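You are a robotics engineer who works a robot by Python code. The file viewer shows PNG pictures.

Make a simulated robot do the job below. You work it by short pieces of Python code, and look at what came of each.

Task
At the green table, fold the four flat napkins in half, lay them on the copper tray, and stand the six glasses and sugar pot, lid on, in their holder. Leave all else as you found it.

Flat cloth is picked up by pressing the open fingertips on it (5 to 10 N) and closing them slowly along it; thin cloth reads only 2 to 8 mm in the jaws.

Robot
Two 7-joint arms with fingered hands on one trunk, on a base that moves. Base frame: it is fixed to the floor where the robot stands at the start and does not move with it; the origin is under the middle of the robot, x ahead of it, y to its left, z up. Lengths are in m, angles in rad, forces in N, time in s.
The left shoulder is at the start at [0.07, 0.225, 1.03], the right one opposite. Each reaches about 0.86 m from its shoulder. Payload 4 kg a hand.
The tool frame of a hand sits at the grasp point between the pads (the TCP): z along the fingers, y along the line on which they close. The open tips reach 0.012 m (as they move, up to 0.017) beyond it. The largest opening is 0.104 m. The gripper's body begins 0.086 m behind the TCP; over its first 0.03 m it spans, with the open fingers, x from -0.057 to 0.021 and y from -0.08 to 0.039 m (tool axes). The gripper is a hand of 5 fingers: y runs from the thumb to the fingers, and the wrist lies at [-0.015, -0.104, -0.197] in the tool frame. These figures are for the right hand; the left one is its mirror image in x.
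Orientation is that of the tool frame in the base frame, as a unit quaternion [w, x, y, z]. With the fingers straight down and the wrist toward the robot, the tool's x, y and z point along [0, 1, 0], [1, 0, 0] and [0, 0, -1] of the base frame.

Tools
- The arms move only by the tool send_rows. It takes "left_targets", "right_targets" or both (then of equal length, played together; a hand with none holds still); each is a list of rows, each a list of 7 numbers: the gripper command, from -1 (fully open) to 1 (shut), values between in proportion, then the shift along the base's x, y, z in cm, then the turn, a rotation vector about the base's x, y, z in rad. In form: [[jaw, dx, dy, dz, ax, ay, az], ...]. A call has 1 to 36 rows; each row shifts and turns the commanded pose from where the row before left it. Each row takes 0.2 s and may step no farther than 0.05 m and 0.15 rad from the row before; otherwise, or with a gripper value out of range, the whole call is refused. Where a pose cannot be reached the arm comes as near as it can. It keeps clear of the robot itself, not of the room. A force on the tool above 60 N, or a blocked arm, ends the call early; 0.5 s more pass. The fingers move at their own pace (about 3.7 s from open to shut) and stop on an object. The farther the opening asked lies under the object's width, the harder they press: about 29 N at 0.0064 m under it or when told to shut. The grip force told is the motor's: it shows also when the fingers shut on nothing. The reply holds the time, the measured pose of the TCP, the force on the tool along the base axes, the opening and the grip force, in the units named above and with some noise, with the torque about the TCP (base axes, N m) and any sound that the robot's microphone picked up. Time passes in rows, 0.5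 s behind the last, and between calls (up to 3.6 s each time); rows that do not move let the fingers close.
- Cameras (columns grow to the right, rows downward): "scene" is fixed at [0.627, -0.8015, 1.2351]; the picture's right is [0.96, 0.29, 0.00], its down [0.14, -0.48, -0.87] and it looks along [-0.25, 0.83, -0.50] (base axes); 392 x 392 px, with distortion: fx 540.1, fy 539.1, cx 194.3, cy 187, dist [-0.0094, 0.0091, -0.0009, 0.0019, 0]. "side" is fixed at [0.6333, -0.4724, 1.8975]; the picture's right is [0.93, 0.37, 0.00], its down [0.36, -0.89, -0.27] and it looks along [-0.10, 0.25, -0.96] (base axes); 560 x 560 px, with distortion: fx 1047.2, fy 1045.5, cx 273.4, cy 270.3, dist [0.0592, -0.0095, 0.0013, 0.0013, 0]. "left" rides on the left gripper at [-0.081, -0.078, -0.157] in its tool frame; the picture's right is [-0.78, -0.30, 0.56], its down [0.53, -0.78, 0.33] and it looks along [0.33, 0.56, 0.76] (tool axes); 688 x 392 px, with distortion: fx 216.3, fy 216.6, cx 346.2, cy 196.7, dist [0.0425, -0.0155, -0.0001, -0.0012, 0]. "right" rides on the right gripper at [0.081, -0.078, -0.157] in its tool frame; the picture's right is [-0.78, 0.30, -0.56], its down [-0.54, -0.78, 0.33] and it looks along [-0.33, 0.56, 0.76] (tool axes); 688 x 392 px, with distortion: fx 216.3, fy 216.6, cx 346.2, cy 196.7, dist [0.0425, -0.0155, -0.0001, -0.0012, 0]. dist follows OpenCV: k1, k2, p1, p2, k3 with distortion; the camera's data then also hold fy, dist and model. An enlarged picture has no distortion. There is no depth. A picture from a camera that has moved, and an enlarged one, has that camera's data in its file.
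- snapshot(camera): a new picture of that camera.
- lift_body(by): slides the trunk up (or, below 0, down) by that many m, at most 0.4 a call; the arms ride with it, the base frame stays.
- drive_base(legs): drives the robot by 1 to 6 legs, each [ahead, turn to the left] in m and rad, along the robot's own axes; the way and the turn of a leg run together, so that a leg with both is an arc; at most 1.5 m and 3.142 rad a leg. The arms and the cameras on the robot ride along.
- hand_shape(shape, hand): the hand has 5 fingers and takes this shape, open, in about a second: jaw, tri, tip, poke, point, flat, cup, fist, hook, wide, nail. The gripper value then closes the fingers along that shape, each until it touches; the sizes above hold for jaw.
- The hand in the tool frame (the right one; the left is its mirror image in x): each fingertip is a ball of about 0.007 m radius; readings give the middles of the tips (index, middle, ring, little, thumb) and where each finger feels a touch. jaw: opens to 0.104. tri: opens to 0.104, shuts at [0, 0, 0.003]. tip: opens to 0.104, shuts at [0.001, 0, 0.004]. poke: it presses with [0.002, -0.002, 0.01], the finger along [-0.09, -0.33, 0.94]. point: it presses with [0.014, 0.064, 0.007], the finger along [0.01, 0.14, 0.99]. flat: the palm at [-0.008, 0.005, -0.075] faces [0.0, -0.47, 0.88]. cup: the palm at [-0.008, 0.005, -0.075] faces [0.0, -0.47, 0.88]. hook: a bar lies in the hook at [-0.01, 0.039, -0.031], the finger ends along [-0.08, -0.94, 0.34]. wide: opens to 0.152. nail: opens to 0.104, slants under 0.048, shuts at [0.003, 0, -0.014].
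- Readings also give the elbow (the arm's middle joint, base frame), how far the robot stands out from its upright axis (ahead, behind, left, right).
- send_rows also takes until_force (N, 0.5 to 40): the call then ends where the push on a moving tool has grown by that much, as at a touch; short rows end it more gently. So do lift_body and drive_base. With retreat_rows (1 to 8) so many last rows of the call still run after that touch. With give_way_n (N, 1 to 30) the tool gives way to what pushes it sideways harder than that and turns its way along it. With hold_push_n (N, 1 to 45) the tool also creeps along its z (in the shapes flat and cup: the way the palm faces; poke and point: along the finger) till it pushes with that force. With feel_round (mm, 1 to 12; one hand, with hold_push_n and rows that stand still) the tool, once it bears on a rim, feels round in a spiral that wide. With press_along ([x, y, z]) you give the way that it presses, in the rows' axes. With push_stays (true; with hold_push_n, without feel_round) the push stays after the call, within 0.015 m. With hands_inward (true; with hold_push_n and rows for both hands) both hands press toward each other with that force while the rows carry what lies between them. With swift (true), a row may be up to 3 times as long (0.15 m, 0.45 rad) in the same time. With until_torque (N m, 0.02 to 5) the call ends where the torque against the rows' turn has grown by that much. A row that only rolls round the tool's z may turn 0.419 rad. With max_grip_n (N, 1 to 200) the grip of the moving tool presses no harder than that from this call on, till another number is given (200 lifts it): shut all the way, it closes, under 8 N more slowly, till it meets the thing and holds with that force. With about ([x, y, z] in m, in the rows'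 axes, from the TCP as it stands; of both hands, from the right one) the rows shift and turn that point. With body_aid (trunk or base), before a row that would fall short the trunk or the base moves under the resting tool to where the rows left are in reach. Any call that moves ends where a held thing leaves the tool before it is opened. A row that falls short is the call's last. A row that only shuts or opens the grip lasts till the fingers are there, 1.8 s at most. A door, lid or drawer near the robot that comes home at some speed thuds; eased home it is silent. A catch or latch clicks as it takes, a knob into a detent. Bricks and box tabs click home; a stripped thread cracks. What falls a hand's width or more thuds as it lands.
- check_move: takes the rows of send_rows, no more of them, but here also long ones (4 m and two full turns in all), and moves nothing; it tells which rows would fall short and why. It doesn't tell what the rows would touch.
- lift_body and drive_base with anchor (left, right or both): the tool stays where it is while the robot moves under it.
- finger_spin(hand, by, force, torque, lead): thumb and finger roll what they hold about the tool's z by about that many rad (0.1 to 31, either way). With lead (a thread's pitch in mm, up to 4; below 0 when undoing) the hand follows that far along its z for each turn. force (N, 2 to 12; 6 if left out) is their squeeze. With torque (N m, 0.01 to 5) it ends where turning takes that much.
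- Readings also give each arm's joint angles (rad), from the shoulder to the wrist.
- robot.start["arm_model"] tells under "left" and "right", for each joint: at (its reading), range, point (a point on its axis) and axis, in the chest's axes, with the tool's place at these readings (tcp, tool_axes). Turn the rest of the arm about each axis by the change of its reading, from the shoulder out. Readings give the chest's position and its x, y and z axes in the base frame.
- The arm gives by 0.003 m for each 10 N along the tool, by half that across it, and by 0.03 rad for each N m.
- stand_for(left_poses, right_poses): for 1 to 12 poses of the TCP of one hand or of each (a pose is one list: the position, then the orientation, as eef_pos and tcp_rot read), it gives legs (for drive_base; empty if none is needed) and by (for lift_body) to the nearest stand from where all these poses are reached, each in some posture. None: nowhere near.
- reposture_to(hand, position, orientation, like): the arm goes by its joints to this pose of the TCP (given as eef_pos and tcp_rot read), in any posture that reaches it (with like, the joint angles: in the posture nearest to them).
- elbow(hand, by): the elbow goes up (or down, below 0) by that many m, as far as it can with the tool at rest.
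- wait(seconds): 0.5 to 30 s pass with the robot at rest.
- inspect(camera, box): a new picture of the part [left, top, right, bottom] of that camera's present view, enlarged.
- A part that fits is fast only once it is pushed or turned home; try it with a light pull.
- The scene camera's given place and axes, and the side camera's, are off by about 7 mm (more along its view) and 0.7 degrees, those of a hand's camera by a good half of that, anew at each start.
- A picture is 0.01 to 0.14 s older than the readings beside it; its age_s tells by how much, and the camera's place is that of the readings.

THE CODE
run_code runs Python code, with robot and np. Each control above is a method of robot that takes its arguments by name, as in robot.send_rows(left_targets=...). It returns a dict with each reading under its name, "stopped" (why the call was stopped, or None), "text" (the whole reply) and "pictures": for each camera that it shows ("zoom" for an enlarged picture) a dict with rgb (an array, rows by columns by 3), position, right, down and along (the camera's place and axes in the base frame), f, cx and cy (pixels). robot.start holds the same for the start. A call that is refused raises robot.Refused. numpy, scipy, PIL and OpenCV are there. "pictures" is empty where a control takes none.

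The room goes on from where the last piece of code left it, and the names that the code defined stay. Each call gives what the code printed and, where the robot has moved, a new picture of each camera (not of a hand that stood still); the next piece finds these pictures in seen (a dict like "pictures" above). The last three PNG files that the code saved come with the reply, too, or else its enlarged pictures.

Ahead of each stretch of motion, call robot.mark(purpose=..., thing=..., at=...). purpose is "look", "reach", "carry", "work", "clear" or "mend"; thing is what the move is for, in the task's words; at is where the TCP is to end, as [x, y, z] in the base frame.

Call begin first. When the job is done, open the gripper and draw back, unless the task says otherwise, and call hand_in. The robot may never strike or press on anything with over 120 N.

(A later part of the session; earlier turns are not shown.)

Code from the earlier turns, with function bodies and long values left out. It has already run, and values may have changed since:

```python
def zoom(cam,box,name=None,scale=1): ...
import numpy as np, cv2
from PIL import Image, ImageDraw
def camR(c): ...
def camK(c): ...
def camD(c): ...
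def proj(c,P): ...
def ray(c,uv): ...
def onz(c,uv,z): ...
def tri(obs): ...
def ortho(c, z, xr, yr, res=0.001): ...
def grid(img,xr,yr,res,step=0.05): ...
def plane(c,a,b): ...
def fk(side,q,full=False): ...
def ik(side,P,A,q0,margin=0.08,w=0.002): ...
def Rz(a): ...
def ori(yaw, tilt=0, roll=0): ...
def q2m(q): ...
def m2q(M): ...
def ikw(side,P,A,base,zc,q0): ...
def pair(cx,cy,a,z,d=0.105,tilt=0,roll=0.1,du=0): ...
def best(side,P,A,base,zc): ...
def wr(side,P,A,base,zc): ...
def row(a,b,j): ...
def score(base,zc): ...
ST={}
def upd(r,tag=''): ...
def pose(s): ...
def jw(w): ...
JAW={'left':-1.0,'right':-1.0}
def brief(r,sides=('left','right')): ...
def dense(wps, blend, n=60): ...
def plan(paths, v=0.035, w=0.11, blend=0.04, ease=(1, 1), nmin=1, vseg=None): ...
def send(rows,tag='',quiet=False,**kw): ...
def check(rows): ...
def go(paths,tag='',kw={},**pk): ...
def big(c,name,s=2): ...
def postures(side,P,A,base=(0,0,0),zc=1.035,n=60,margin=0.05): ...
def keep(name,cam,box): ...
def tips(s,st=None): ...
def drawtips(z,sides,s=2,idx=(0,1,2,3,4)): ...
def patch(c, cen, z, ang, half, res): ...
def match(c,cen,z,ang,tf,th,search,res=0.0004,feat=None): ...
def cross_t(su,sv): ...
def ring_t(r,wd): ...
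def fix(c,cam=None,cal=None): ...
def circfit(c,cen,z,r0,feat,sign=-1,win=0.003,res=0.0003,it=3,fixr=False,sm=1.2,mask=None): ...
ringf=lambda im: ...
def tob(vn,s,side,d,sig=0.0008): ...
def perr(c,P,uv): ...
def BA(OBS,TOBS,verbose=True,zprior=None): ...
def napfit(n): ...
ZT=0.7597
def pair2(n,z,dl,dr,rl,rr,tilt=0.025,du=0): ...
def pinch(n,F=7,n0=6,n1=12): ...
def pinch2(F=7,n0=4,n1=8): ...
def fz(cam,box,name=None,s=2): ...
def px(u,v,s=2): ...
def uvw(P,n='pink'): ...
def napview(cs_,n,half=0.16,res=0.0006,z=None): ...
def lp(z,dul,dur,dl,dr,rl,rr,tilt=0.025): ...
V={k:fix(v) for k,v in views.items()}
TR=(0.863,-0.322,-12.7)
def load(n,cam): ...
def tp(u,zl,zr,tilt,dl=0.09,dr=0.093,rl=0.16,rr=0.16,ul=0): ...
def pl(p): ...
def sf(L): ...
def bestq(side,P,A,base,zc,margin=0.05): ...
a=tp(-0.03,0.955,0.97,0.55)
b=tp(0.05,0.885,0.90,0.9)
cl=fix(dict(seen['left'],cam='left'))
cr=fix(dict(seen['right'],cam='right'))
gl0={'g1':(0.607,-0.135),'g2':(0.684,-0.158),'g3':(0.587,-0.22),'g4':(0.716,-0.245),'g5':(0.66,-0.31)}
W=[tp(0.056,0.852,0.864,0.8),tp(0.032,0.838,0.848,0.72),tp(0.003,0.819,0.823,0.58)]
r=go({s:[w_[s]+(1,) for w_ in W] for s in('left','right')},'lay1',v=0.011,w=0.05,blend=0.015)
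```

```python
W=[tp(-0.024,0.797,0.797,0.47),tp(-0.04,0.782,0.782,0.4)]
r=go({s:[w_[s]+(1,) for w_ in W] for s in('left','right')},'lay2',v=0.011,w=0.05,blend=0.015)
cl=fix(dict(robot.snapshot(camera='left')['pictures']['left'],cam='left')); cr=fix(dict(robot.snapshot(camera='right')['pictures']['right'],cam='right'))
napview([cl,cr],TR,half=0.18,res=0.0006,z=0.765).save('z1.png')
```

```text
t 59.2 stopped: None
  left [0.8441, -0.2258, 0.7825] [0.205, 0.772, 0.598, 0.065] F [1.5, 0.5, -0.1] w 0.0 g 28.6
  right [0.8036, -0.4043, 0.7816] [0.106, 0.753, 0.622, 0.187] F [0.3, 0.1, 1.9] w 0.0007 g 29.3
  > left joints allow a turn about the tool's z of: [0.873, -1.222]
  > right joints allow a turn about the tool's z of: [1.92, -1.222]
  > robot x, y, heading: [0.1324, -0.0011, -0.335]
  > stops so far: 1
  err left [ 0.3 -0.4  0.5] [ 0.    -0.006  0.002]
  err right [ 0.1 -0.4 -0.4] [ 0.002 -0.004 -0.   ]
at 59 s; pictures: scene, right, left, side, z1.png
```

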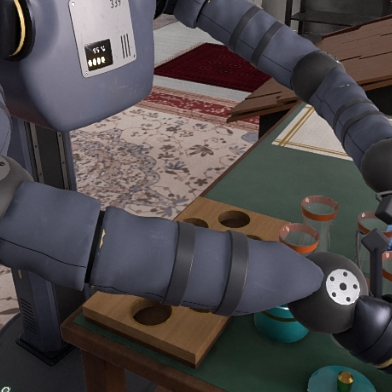

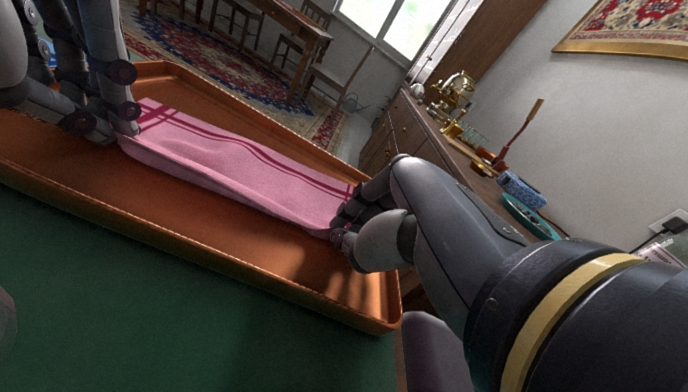

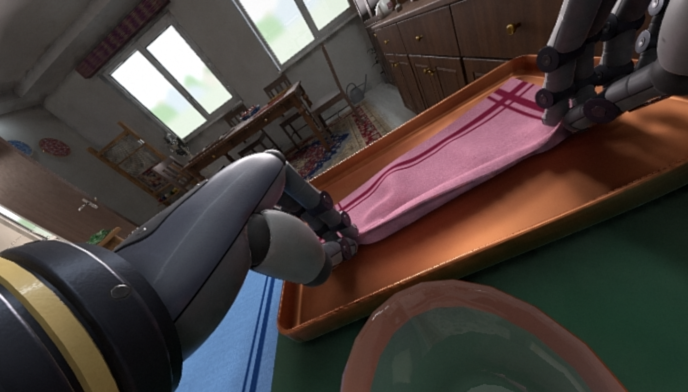

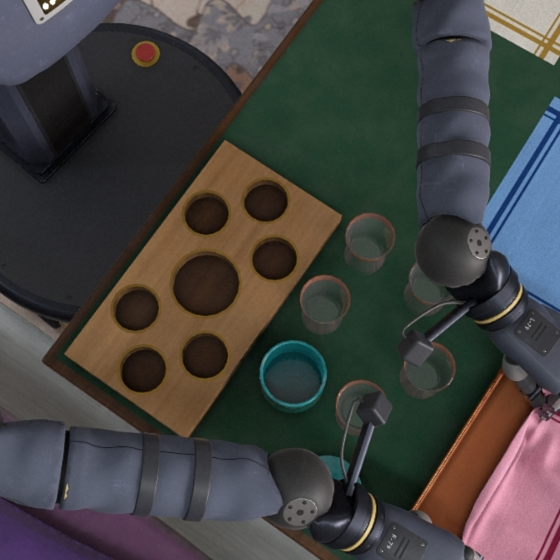

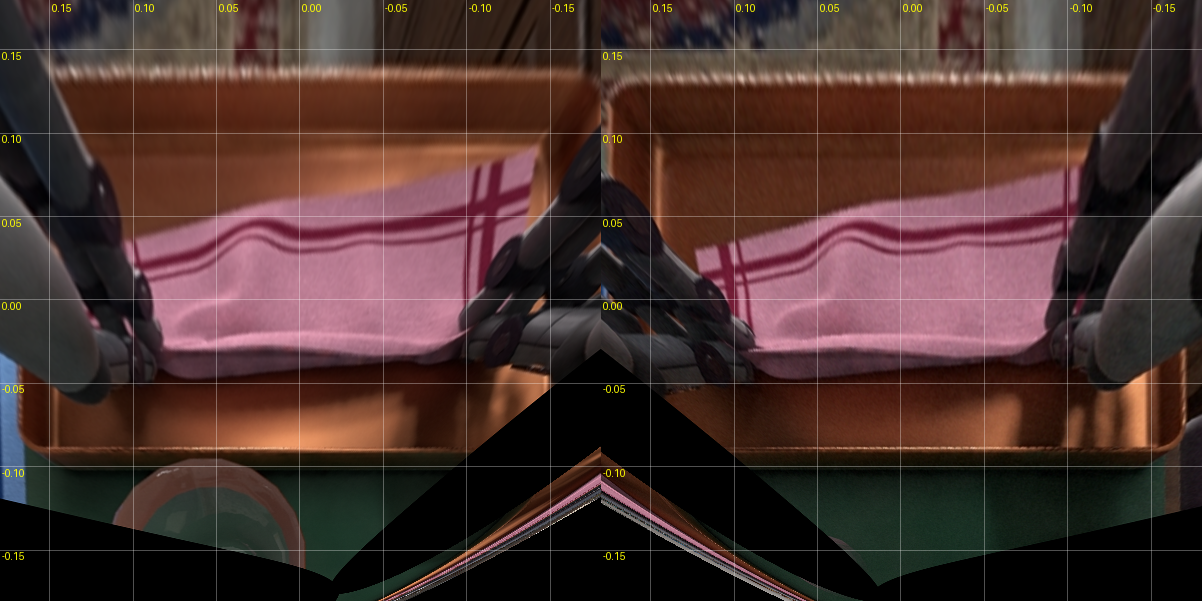

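```python
j3=jw(0.03)
a=tp(-0.041,0.786,0.786,0.38); b=tp(-0.05,0.83,0.83,0.25,dl=0.095,dr=0.095); c=tp(-0.055,0.885,0.885,0.12,dl=0.11,dr=0.09,rl=0.12,rr=0.12)
robot.mark(purpose='clear',thing='pink napkin',at=[float(x) for x in c['right'][0]])
rows=plan({s:[a[s]+(j3,),b[s]+(jw(0.04),),c[s]+(jw(0.05),)] for s in a},vseg=[0.0012,0.012,0.025],w=0.08,blend=0.004,ease=(0,1))
for s in rows:
    for x in rows[s][:5]: x[0]=j3
print(np.round(rows['left_targets'],2),check(rows))
r=send(rows,'release')
cl=fix(dict(robot.snapshot(camera='left')['pictures']['left'],cam='left')); cr=fix(dict(robot.snapshot(camera='right')['pictures']['right'],cam='right'))
napview([cl,cr],TR,half=0.18,res=0.0006,z=0.765).save('z1.png')
zoom('right',[20,90,380,340],'z2.png',2);
```

```text
[[ 0.42 -0.03  0.01  0.08  0.    0.01 -0.  ]
 [ 0.42 -0.03  0.01  0.08  0.    0.01 -0.  ]
 [ 0.42 -0.03  0.01  0.09  0.    0.01 -0.  ]
 [ 0.42 -0.03  0.02  0.09  0.    0.   -0.  ]
 [ 0.42 -0.1   0.08  0.52  0.    0.02 -0.  ]
 [ 0.35 -0.19  0.17  1.07  0.01  0.03  0.  ]
 [ 0.31 -0.19  0.17  1.07  0.01  0.03 -0.  ]
 [ 0.26 -0.19  0.17  1.07  0.01  0.03 -0.  ]
 [ 0.2  -0.14  0.33  1.47  0.01  0.04  0.  ]
 [ 0.13 -0.06  0.63  2.19  0.03  0.05  0.  ]
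 [ 0.07 -0.05  0.47  1.64  0.02  0.04  0.  ]
 [ 0.04 -0.03  0.25  0.88  0.01  0.02  0.  ]] True
t 62.2 stopped: None
  left [0.8338, -0.2027, 0.8856] [0.086, 0.78, 0.62, -0.013] F [0.9, 1.9, -0.1] w 0.0492 g 0.1
  right [0.7892, -0.3969, 0.8851] [0.01, 0.774, 0.628, 0.083] F [-0.8, 0.2, -0.7] w 0.049 g 0.0
  > left joints allow a turn about the tool's z of: [1.571, -1.047]
  > right joints allow a turn about the tool's z of: [1.396, -1.047]
  > robot x, y, heading: [0.1324, -0.0011, -0.335]
  > stops so far: 1
at 62 s; pictures: scene, right, left, side, z1.png, z2.png
```

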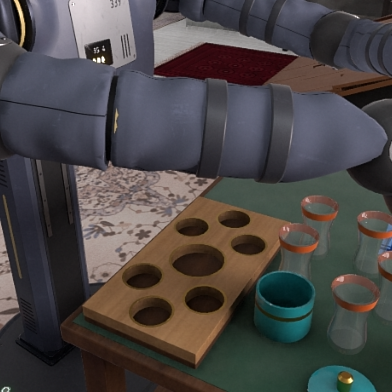

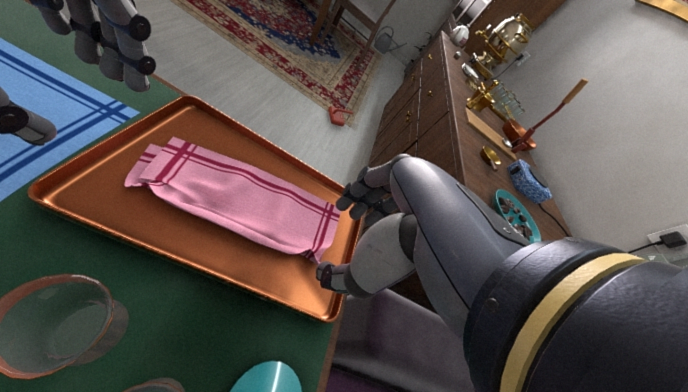

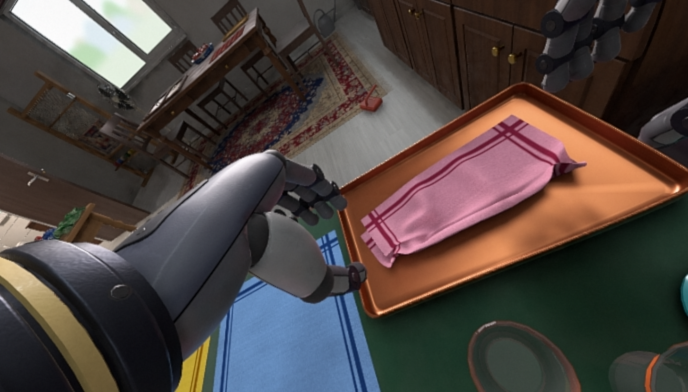

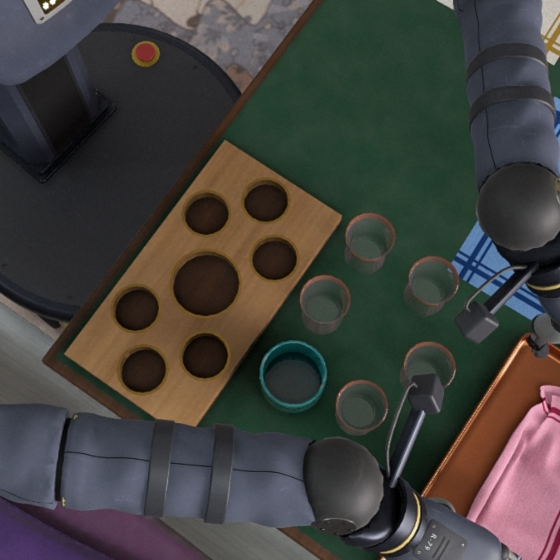

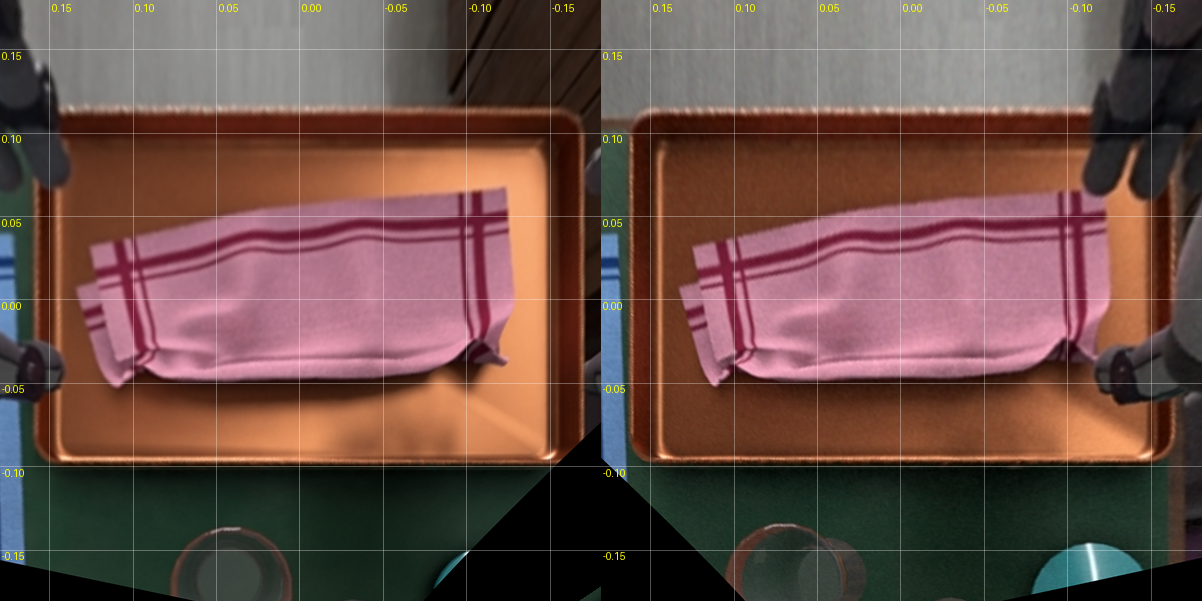

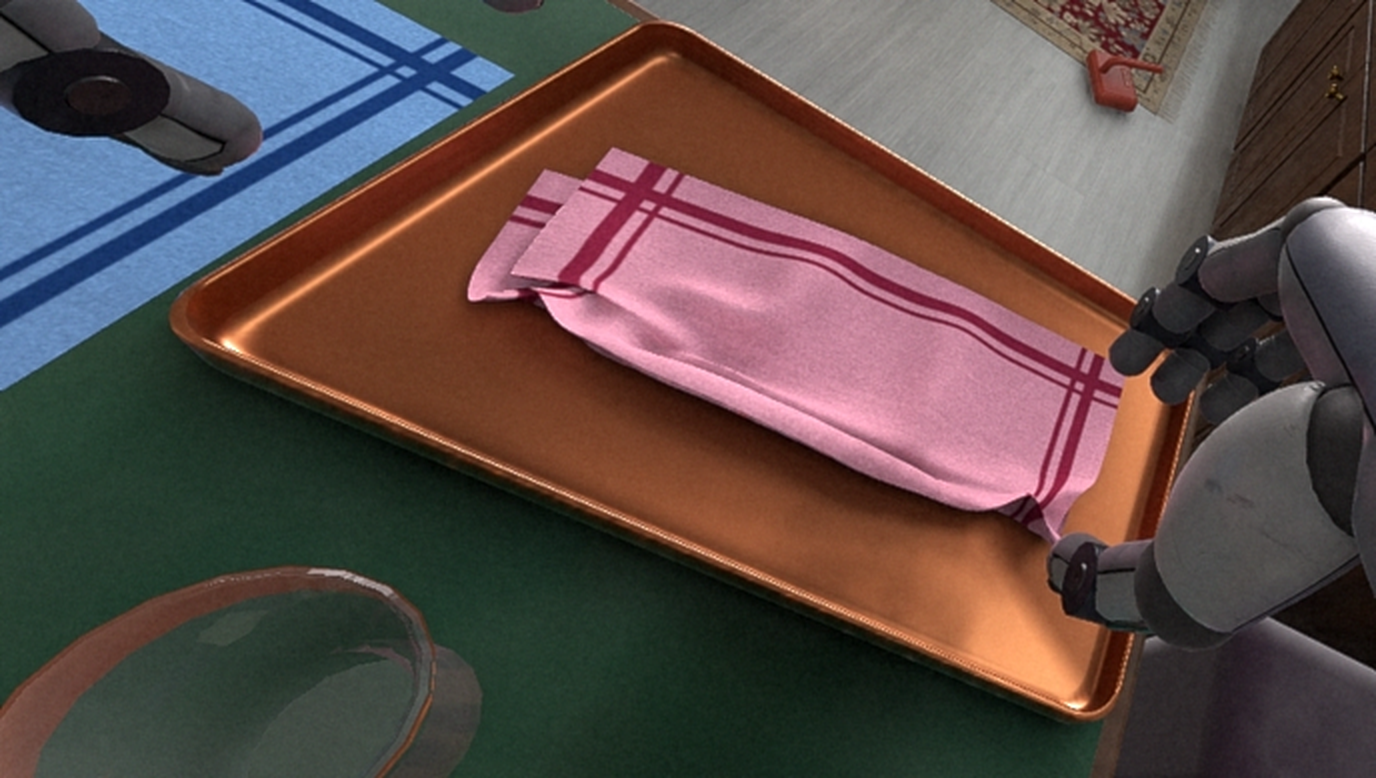

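```python
a=fz('left',[350,190,450,280],'z1.png',2); b=fz('right',[110,125,210,215],'z2.png',2); c=fz('side',[470,360,560,560],'z3.png',2)
```

```text
at 62 s; pictures: z1.png, z2.png, z3.png
```

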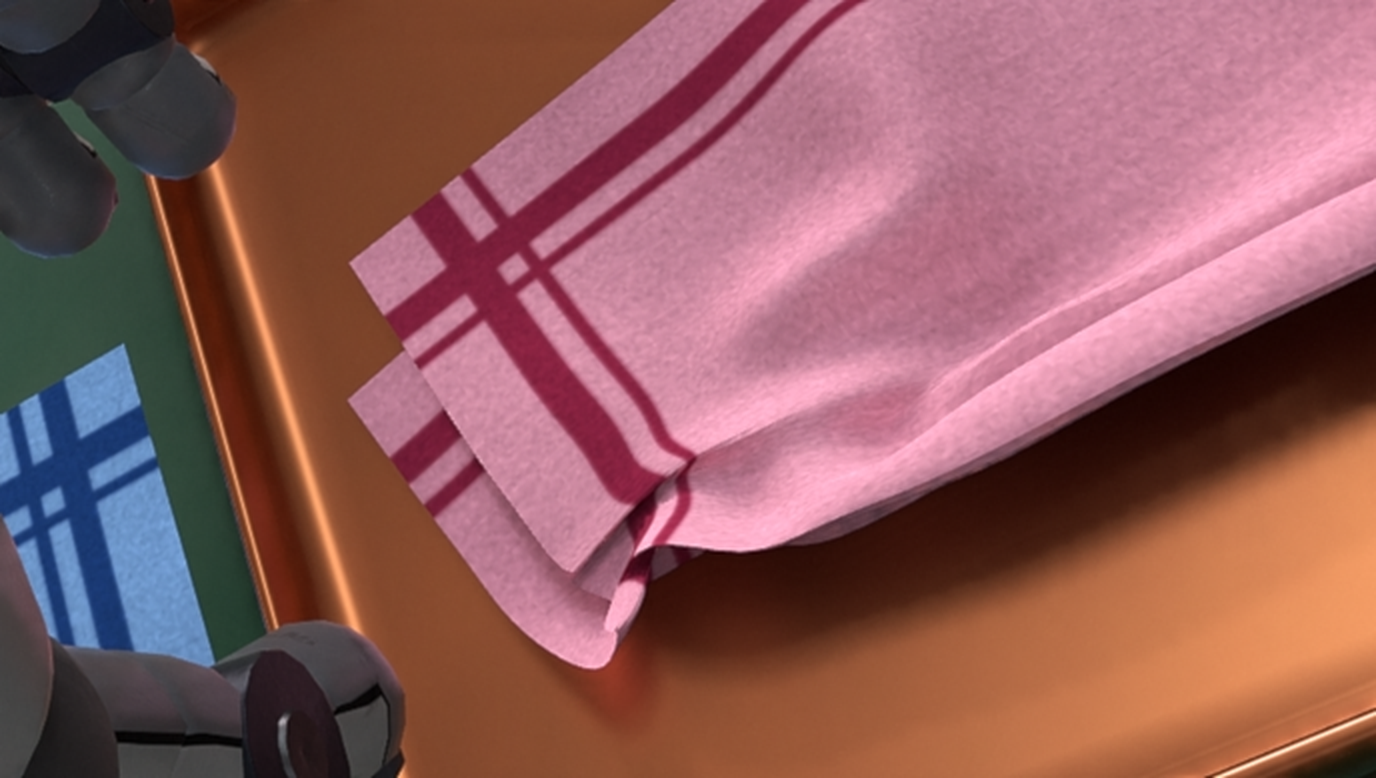

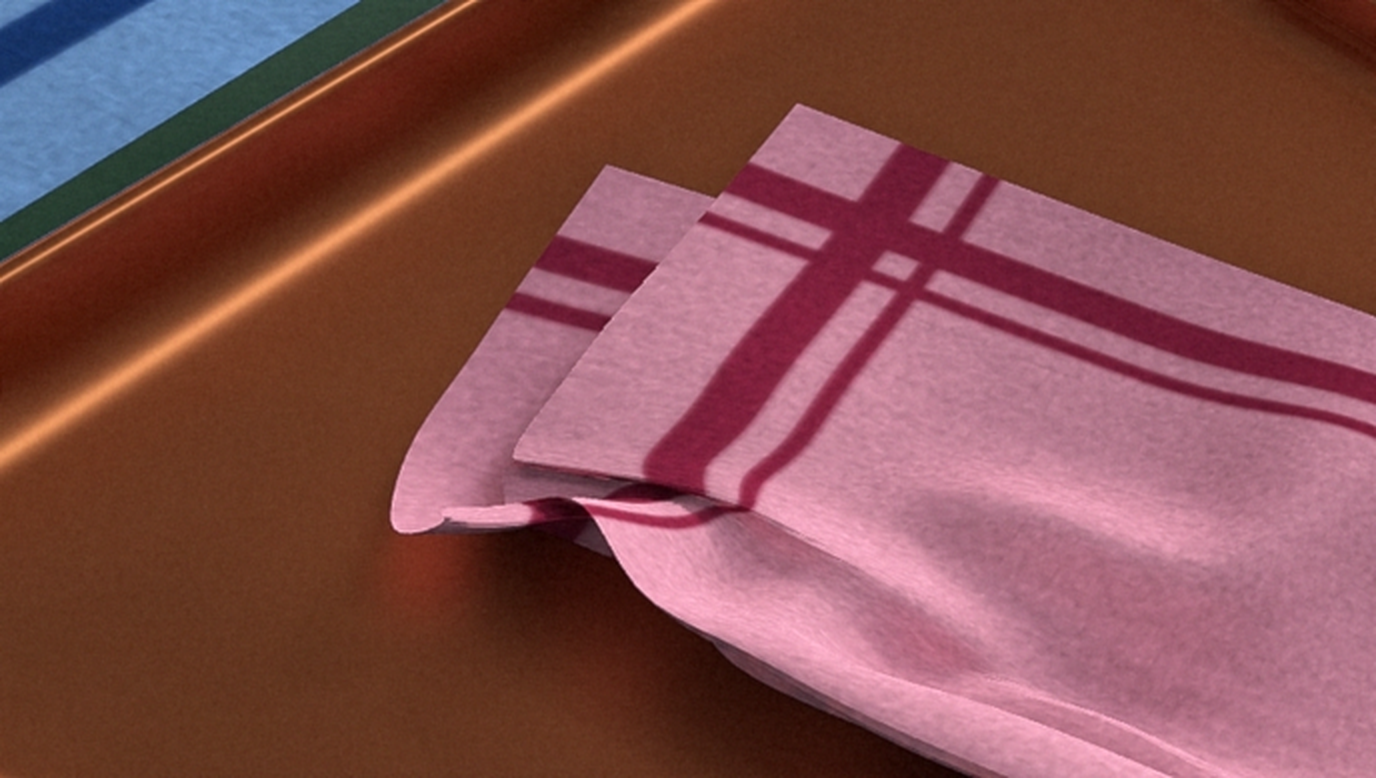

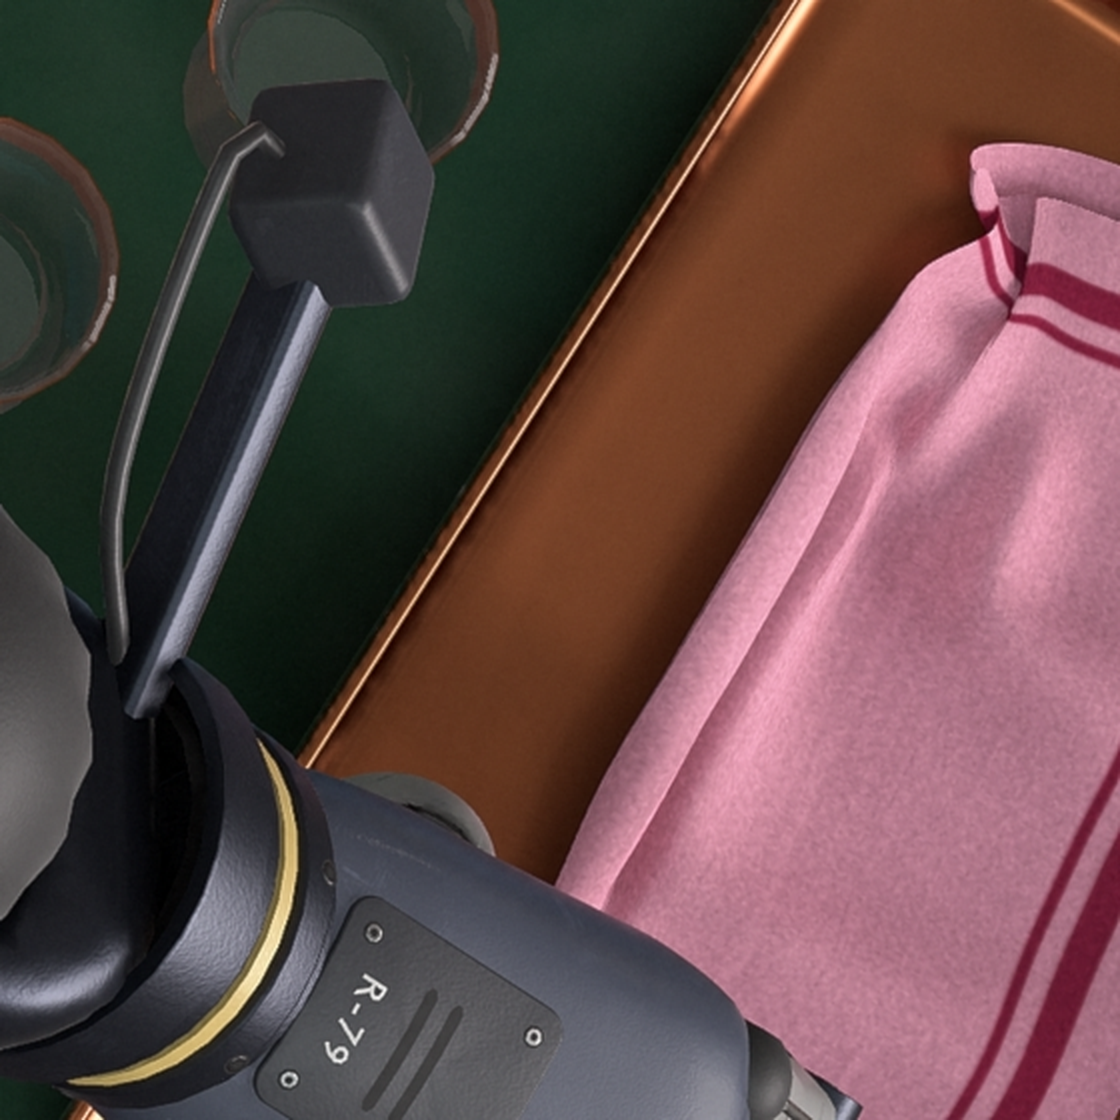

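```python
a2=fz('left',[480,105,600,200],'z1.png',2); b2=fz('right',[250,190,360,280],'z2.png',2)
```

```text
at 62 s; pictures: z1.png, z2.png
```

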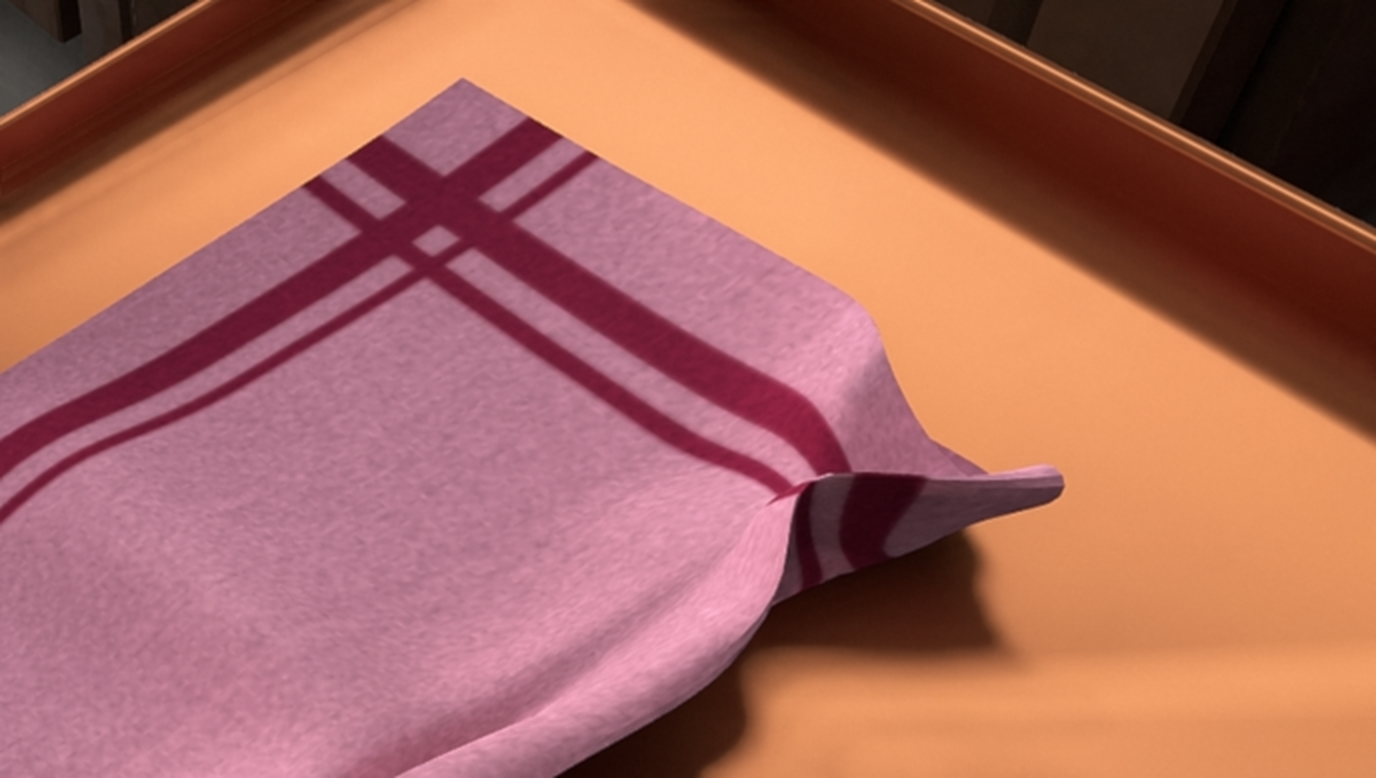

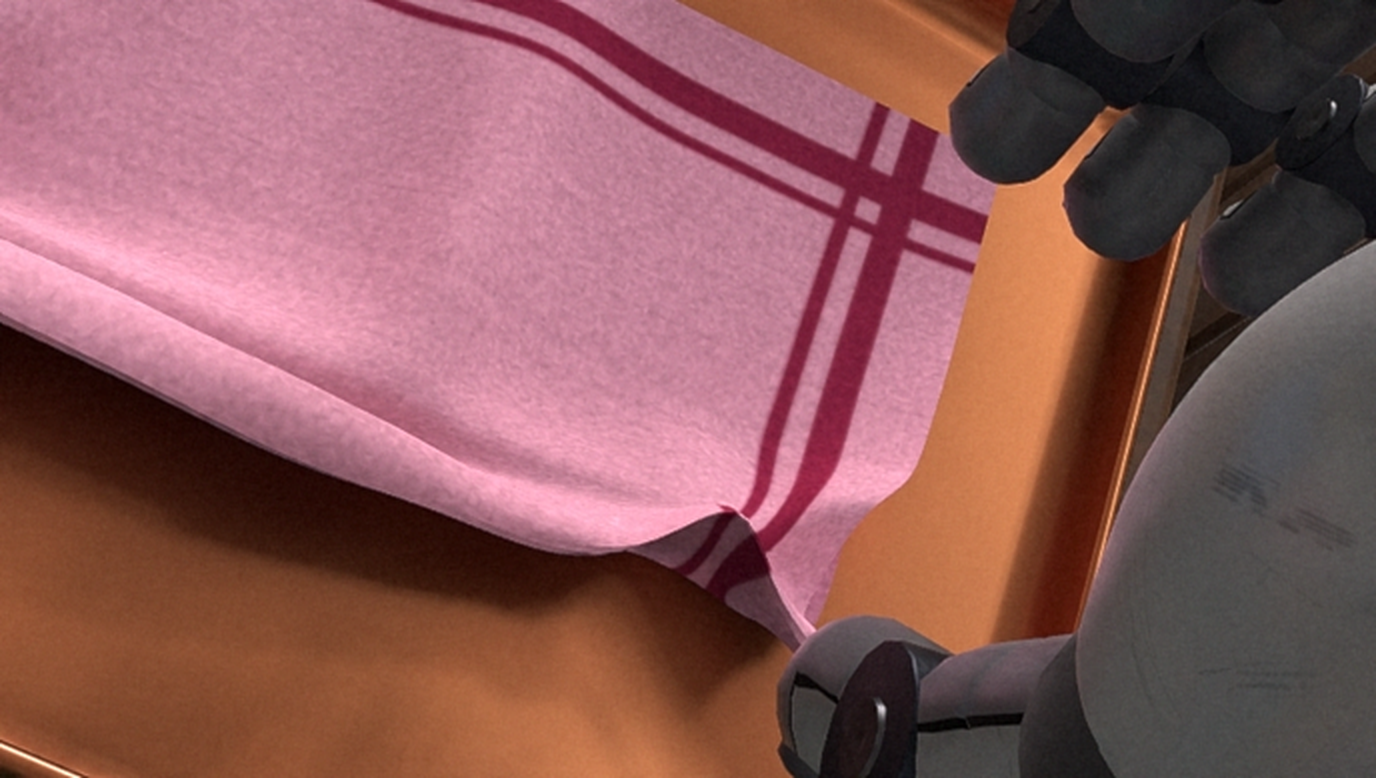

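```python
for nme,o in {'top corner':[(a,px(349,262)),(b,px(798,103))],'bottom corner':[(a,px(347,400)),(b,px(607,166))],'crease L':[(a,px(640,550)),(b,px(575,500)),(c,px(995,228))],
 'pleat':[(a,px(572,572)),(b,px(513,458)),(c,px(1037,198))],'crease end L':[(a,px(608,632)),(b,px(445,518)),(c,px(975,168))],'crease R':[(a2,px(850,473)),(b2,px(750,520))],'cross R':[(a2,px(443,203)),(b2,px(900,200))],'cross L':[(a,px(474,270)),(b,px(868,228))]}.items():
    P,e=tri(o); print(nme,uvw(P,TR),np.round(e,4))
n,d=plane(a,px(1000,440),px(1370,255))
for uv in [(830,420),(720,590),(620,770)]:
    rr=ray(c,[px(*uv)])[0]; print('crease',uvw(c['position']+rr*(d-n@c['position'])/(n@rr),TR))
```

```text
top corner [[0.0349 0.1273 0.0001]] [0.0002 0.0002]
bottom corner [[ 0.0105  0.1362 -0.0011]] [0.0002 0.0002]
crease L [[-0.0442  0.0957  0.0184]] [0.0003 0.0009 0.001 ]
pleat [[-0.0395  0.1077  0.0105]] [0.0002 0.0007 0.0006]
crease end L [[-0.0527  0.1042  0.0169]] [0.0003 0.001  0.0009]
crease R [[-0.0356 -0.0951  0.0302]] [0.0008 0.0008]
cross R [[ 0.0468 -0.1059  0.0056]] [0.0002 0.0002]
cross L [[0.0202 0.1061 0.0019]] [0.0003 0.0003]
crease [[-0.0515  0.048   0.0173]]
crease [[-0.053   0.008   0.0242]]
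crease [[-0.0507 -0.03    0.0212]]
at 62 s; pictures: none, as the robot has not moved
```

```python
def tq(ul,ur,z,tilt=0.02,dl=0.095,dr=0.088,rl=0.12,rr=0.12):
    return {'left':pair(*TR,z,d=dl,roll=rl,tilt=tilt,du=ul)['left'],'right':pair(*TR,z,d=dr,roll=rr,tilt=tilt,du=ur)['right']}
j1=jw(0.014)
a=tq(-0.012,0.0,0.815); b=tq(-0.015,-0.002,0.779)
robot.mark(purpose='work',thing='pink napkin',at=[float(x) for x in b['right'][0]])
rows=plan({s:[a[s]+(j1,),b[s]+(j1,)] for s in a},vseg=[0.02,0.012],blend=0.015)
for s in rows:
    for x in rows[s]: x[0]=j1
print(len(rows['left_targets']),check(rows))
r=send(rows,'smooth_in')
u=Rz(np.radians(TR[2]))[:,0]
n=9; dw=0.048/n
rr=[[j1,0,0,0,0,0,0]]*4+[[jw(0.014+dw*(i+1))]+[float(x) for x in -u*dw/2*100]+[0,0,0] for i in range(n)]
r=send({'left_targets':rr,'right_targets':rr},'smooth',hold_push_n=3)
print(uvw(tips('left'),TR),uvw(tips('right'),TR))
cl=fix(dict(robot.snapshot(camera='left')['pictures']['left'],cam='left')); cr=fix(dict(robot.snapshot(camera='right')['pictures']['right'],cam='right'))
napview([cl,cr],TR,half=0.18,res=0.0006,z=0.762).save('z1.png')
```

```text
10 True
t 64.8 stopped: None
  left [0.8686, -0.2259, 0.7785] [0.044, 0.781, 0.622, -0.037] F [0.2, 0.6, 0.0] w 0.0125 g 0.0
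  right [0.8415, -0.4076, 0.7787] [-0.031, 0.781, 0.621, 0.053] F [-1.7, -0.6, 1.3] w 0.0137 g 0.1
  > left joints allow a turn about the tool's z of: [0.698, -0.349]
  > right joints allow a turn about the tool's z of: [0.524, 0.0]
  > robot x, y, heading: [0.1324, -0.0011, -0.335]
  > stops so far: 1
t 67.9 stopped: None
  left [0.8453, -0.2208, 0.7767] [0.044, 0.781, 0.622, -0.038] F [-0.6, 2.0, 2.8] w 0.0619 g 10.1
  right [0.8185, -0.402, 0.7769] [-0.03, 0.781, 0.621, 0.054] F [0.0, 0.2, 2.3] w 0.0634 g 0.1
  > left joints allow a turn about the tool's z of: [1.047, -0.698]
  > right joints allow a turn about the tool's z of: [0.873, -0.349]
  > robot x, y, heading: [0.1324, -0.0011, -0.335]
  > stops so far: 1
[[-0.0026  0.0888  0.0144]
 [-0.0024  0.1052  0.0131]
 [-0.0046  0.1212  0.0144]
 [-0.0036  0.1371  0.0245]
 [-0.0803  0.094   0.0125]] [[ 0.0125 -0.0821  0.0147]
 [ 0.0164 -0.0988  0.0124]
 [ 0.0122 -0.1153  0.0153]
 [ 0.0138 -0.131   0.0248]
 [-0.0648 -0.0871  0.0135]]
at 69 s; pictures: scene, right, left, side, z1.png
```

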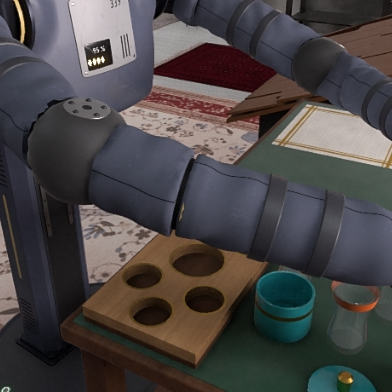

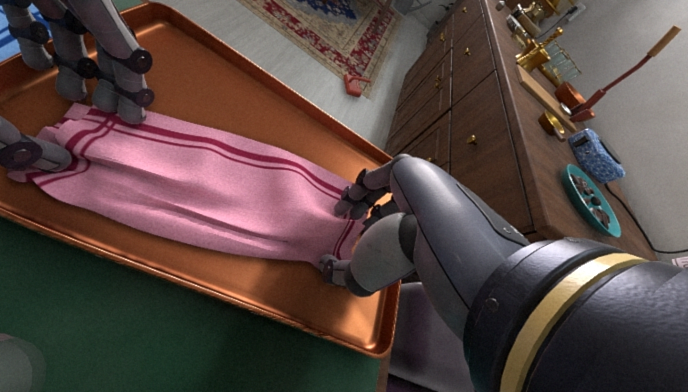

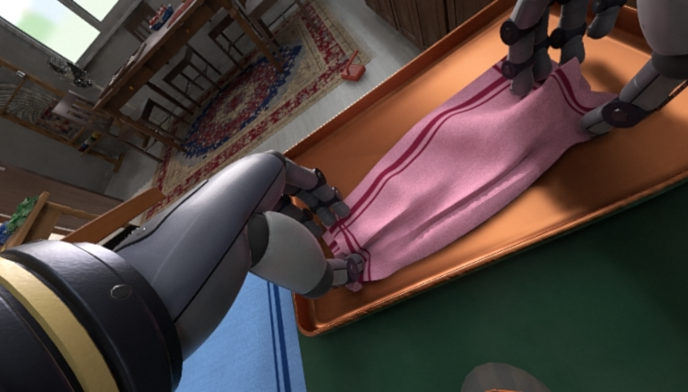

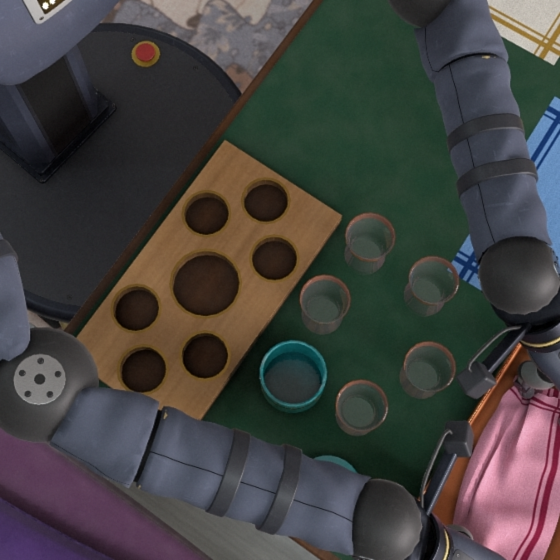

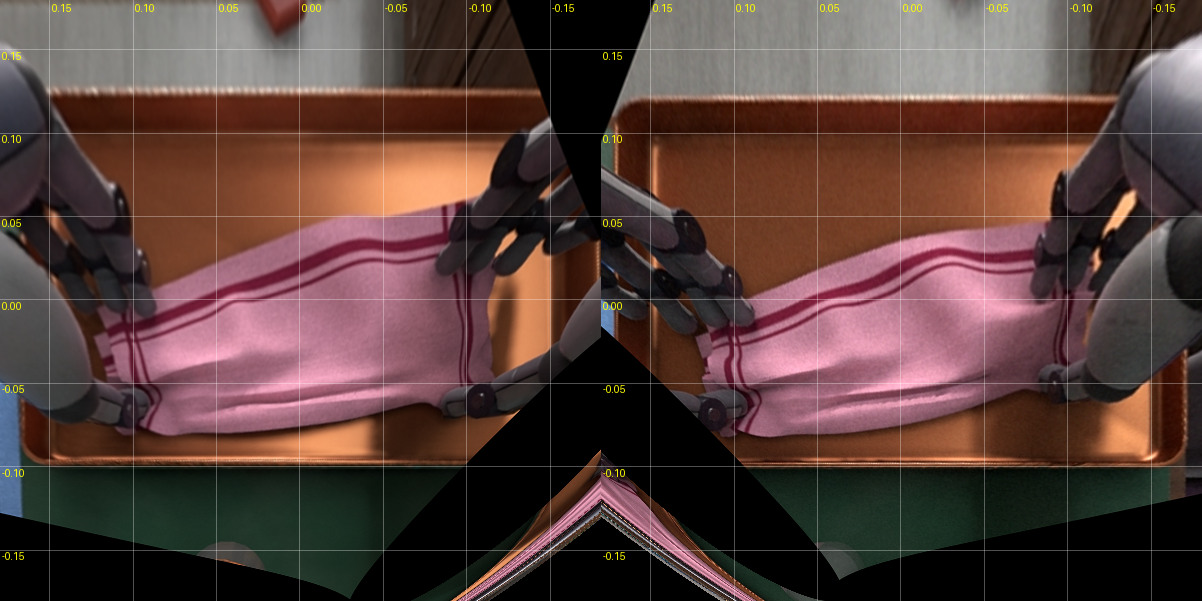

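```python
a=tq(-0.038,-0.024,0.81); b=tq(-0.035,-0.025,0.89,dl=0.135,dr=0.06,rl=0.1,rr=0.1)
robot.mark(purpose='clear',thing='pink napkin',at=[float(x) for x in b['right'][0]])
r=go({s:[a[s]+(JAW[s],),b[s]+(jw(0.045),)] for s in a},'up',vseg=[0.012,0.028],blend=0.02)
def looktray(name='z1.png',z=0.764):
    global cl,cr
    cl=fix(dict(robot.snapshot(camera='left')['pictures']['left'],cam='left')); cr=fix(dict(robot.snapshot(camera='right')['pictures']['right'],cam='right'))
    napview([cl,cr],TR,half=0.18,res=0.0006,z=z).save(name)
looktray()
b=fz('right',[130,130,400,300],'z2.png',2)
```

```text
t 71.5 stopped: None
  left [0.8589, -0.1826, 0.8893] [0.038, 0.778, 0.626, -0.035] F [0.3, 0.4, -1.6] w 0.0454 g 0.1
  right [0.8257, -0.3747, 0.8895] [-0.025, 0.779, 0.625, 0.045] F [-1.7, 0.2, 0.5] w 0.0454 g 0.1
  > left joints allow a turn about the tool's z of: [1.222, -0.873]
  > right joints allow a turn about the tool's z of: [0.873, -0.524]
  > robot x, y, heading: [0.1324, -0.0011, -0.335]
  > stops so far: 1
  err left [ 0.4  0.  -0.7] [-0.001  0.005  0.007]
  err right [ 0.3  0.3 -0.5] [0.002 0.002 0.002]
at 71 s; pictures: scene, right, left, side, z1.png, z2.png
```

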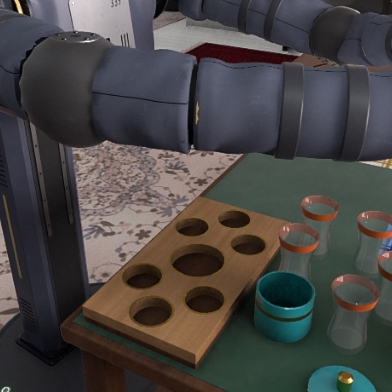

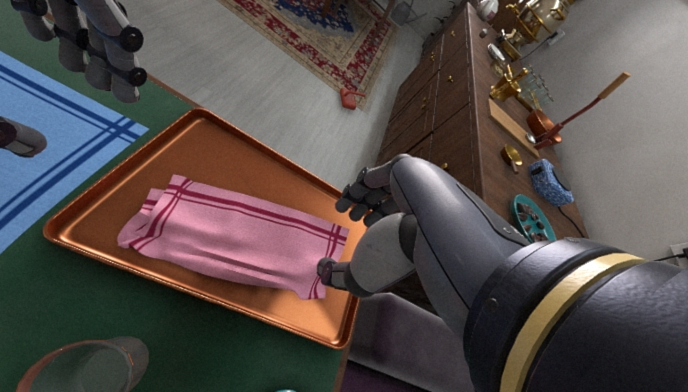

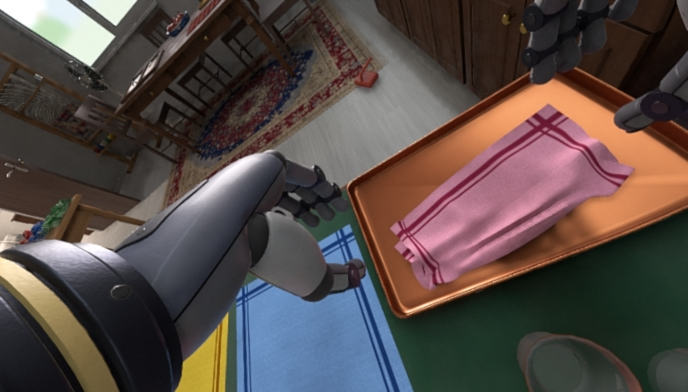

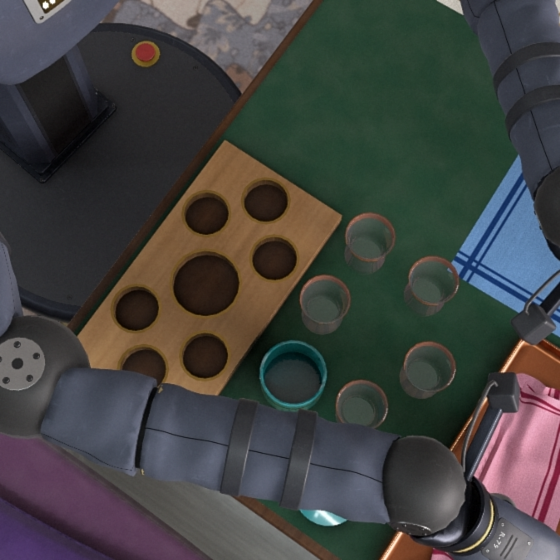

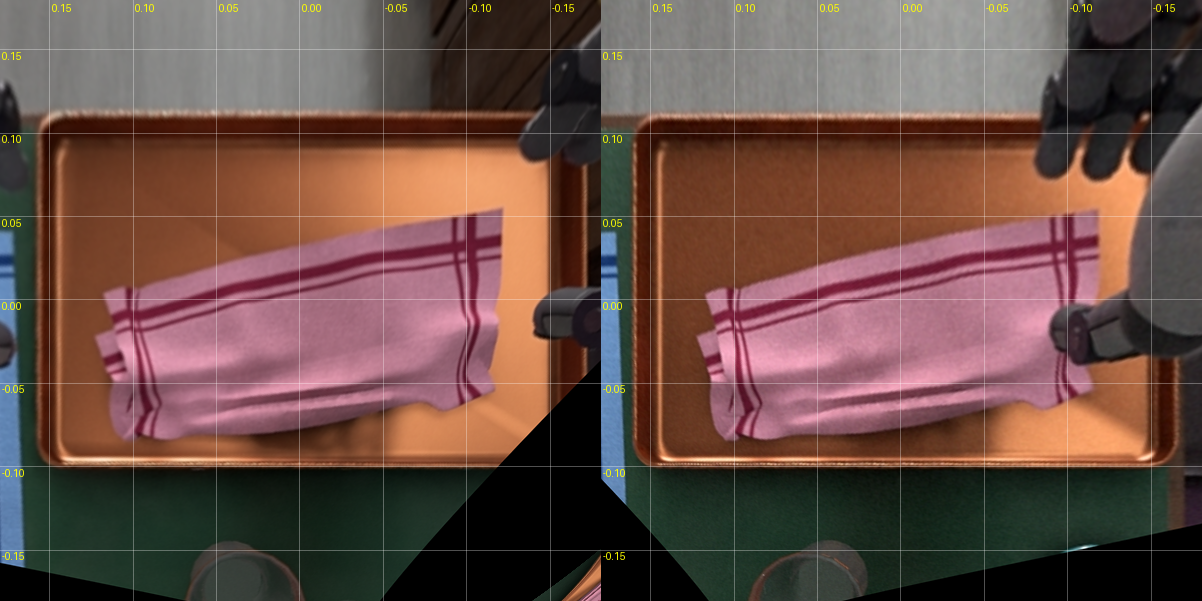

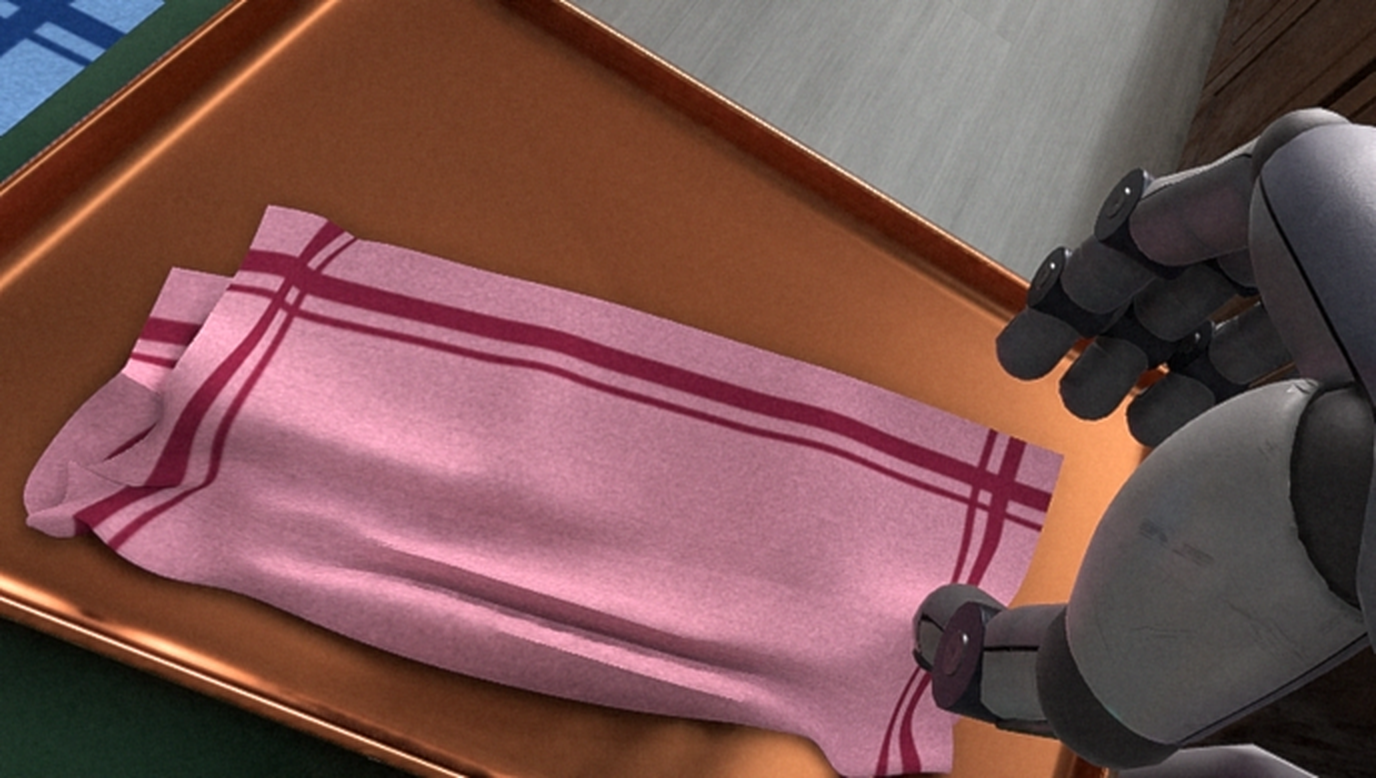

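```python
jo=jw(0.048)
BK=(0.098,0.088,0.07,0.07)
a=pair2('blue',0.875,0.075,0.118,0.08,0.08,du=0.015); b=pair2('blue',0.82,*BK); c=pair2('blue',ZT+0.017,*BK)
rows=plan({s:[a[s]+(jo,),b[s]+(jo,),c[s]+(jo,)] for s in a},vseg=[0.035,0.025,0.015],blend=0.04)
print(len(rows['left_targets']),check(rows))
print(ST['right_joint angles'],ST['left_joint angles'])
base=tuple(ST['robot x, y, heading']); print(base,[(wr(s,*c[s],base,1.08),bestq(s,*c[s],base,1.08)) for s in c])
```

```text
14 True
[1.599, 0.318, -1.637, 0.827, 1.422, -0.902, 0.503] [1.326, 0.185, -1.047, 1.019, 0.681, -1.307, 0.862]
(0.1324, -0.0011, -0.335) [(np.float64(0.5019280253598716), (array([ 1.0568,  0.8758, -1.1148,  1.471 ,  0.8391, -1.0328,  0.8019]), np.float64(1.169409031029396e-05))), (np.float64(0.6128902686318377), (array([ 1.3686, -0.1855, -1.5701,  0.7289,  0.9058, -0.9581,  0.9876]), np.float64(0.00010160945045586363)))]
at 71 s; pictures: scene, side
```

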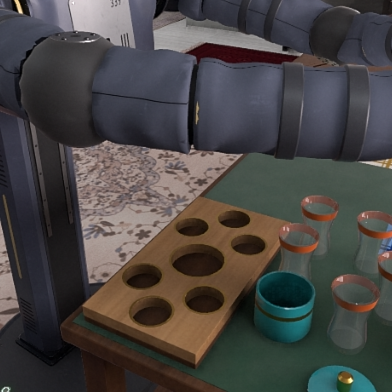

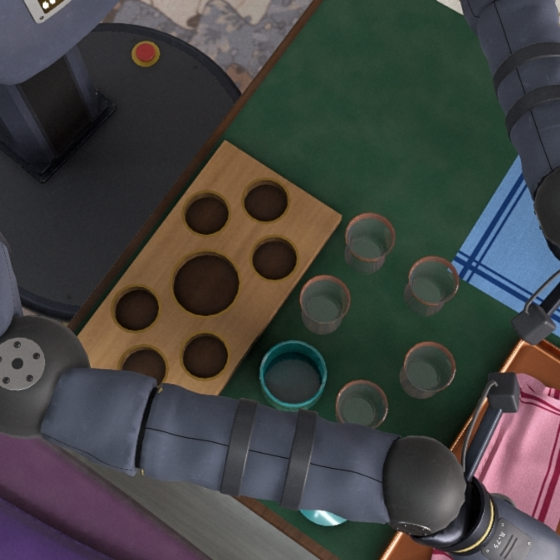

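```python
robot.mark(purpose='reach',thing='blue napkin',at=[float(x) for x in c['right'][0]])
r=send(rows,'blue_down')
for s in c: print(s,(pose(s)[0]-c[s][0])*1000,uvw(tips(s),'blue'))
def looknap(n,name='z1.png'):
    global cl,cr
    cl=fix(dict(robot.snapshot(camera='left')['pictures']['left'],cam='left')); cr=fix(dict(robot.snapshot(camera='right')['pictures']['right'],cam='right'))
    napview([cl,cr],n).save(name)
looknap('blue')
```

```text
t 74.7 stopped: None
  left [0.861, 0.0827, 0.7758] [0.034, 0.77, 0.637, -0.019] F [-1.1, 0.8, 0.4] w 0.0475 g 0.2
  right [0.8276, -0.1015, 0.7764] [-0.011, 0.769, 0.638, 0.033] F [-1.4, 0.4, 0.5] w 0.0463 g 0.1
  > left joints allow a turn about the tool's z of: [1.571, -2.094]
  > right joints allow a turn about the tool's z of: [0.349, -0.873]
  > robot x, y, heading: [0.1324, -0.0011, -0.335]
  > stops so far: 1
left [-0.3734  1.1456 -0.9   ] [[ 0.0312  0.0925  0.0137]
 [ 0.0306  0.11    0.0122]
 [ 0.0311  0.1269  0.0139]
 [ 0.0323  0.1427  0.0258]
 [-0.0317  0.0992  0.0116]]
right [ 0.5883 -0.2559 -0.3   ] [[ 0.0306 -0.082   0.0138]
 [ 0.0309 -0.0985  0.0136]
 [ 0.0312 -0.114   0.0157]
 [ 0.0334 -0.131   0.028 ]
 [-0.0311 -0.0875  0.0123]]
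at 75 s; pictures: scene, right, left, side, z1.png
```

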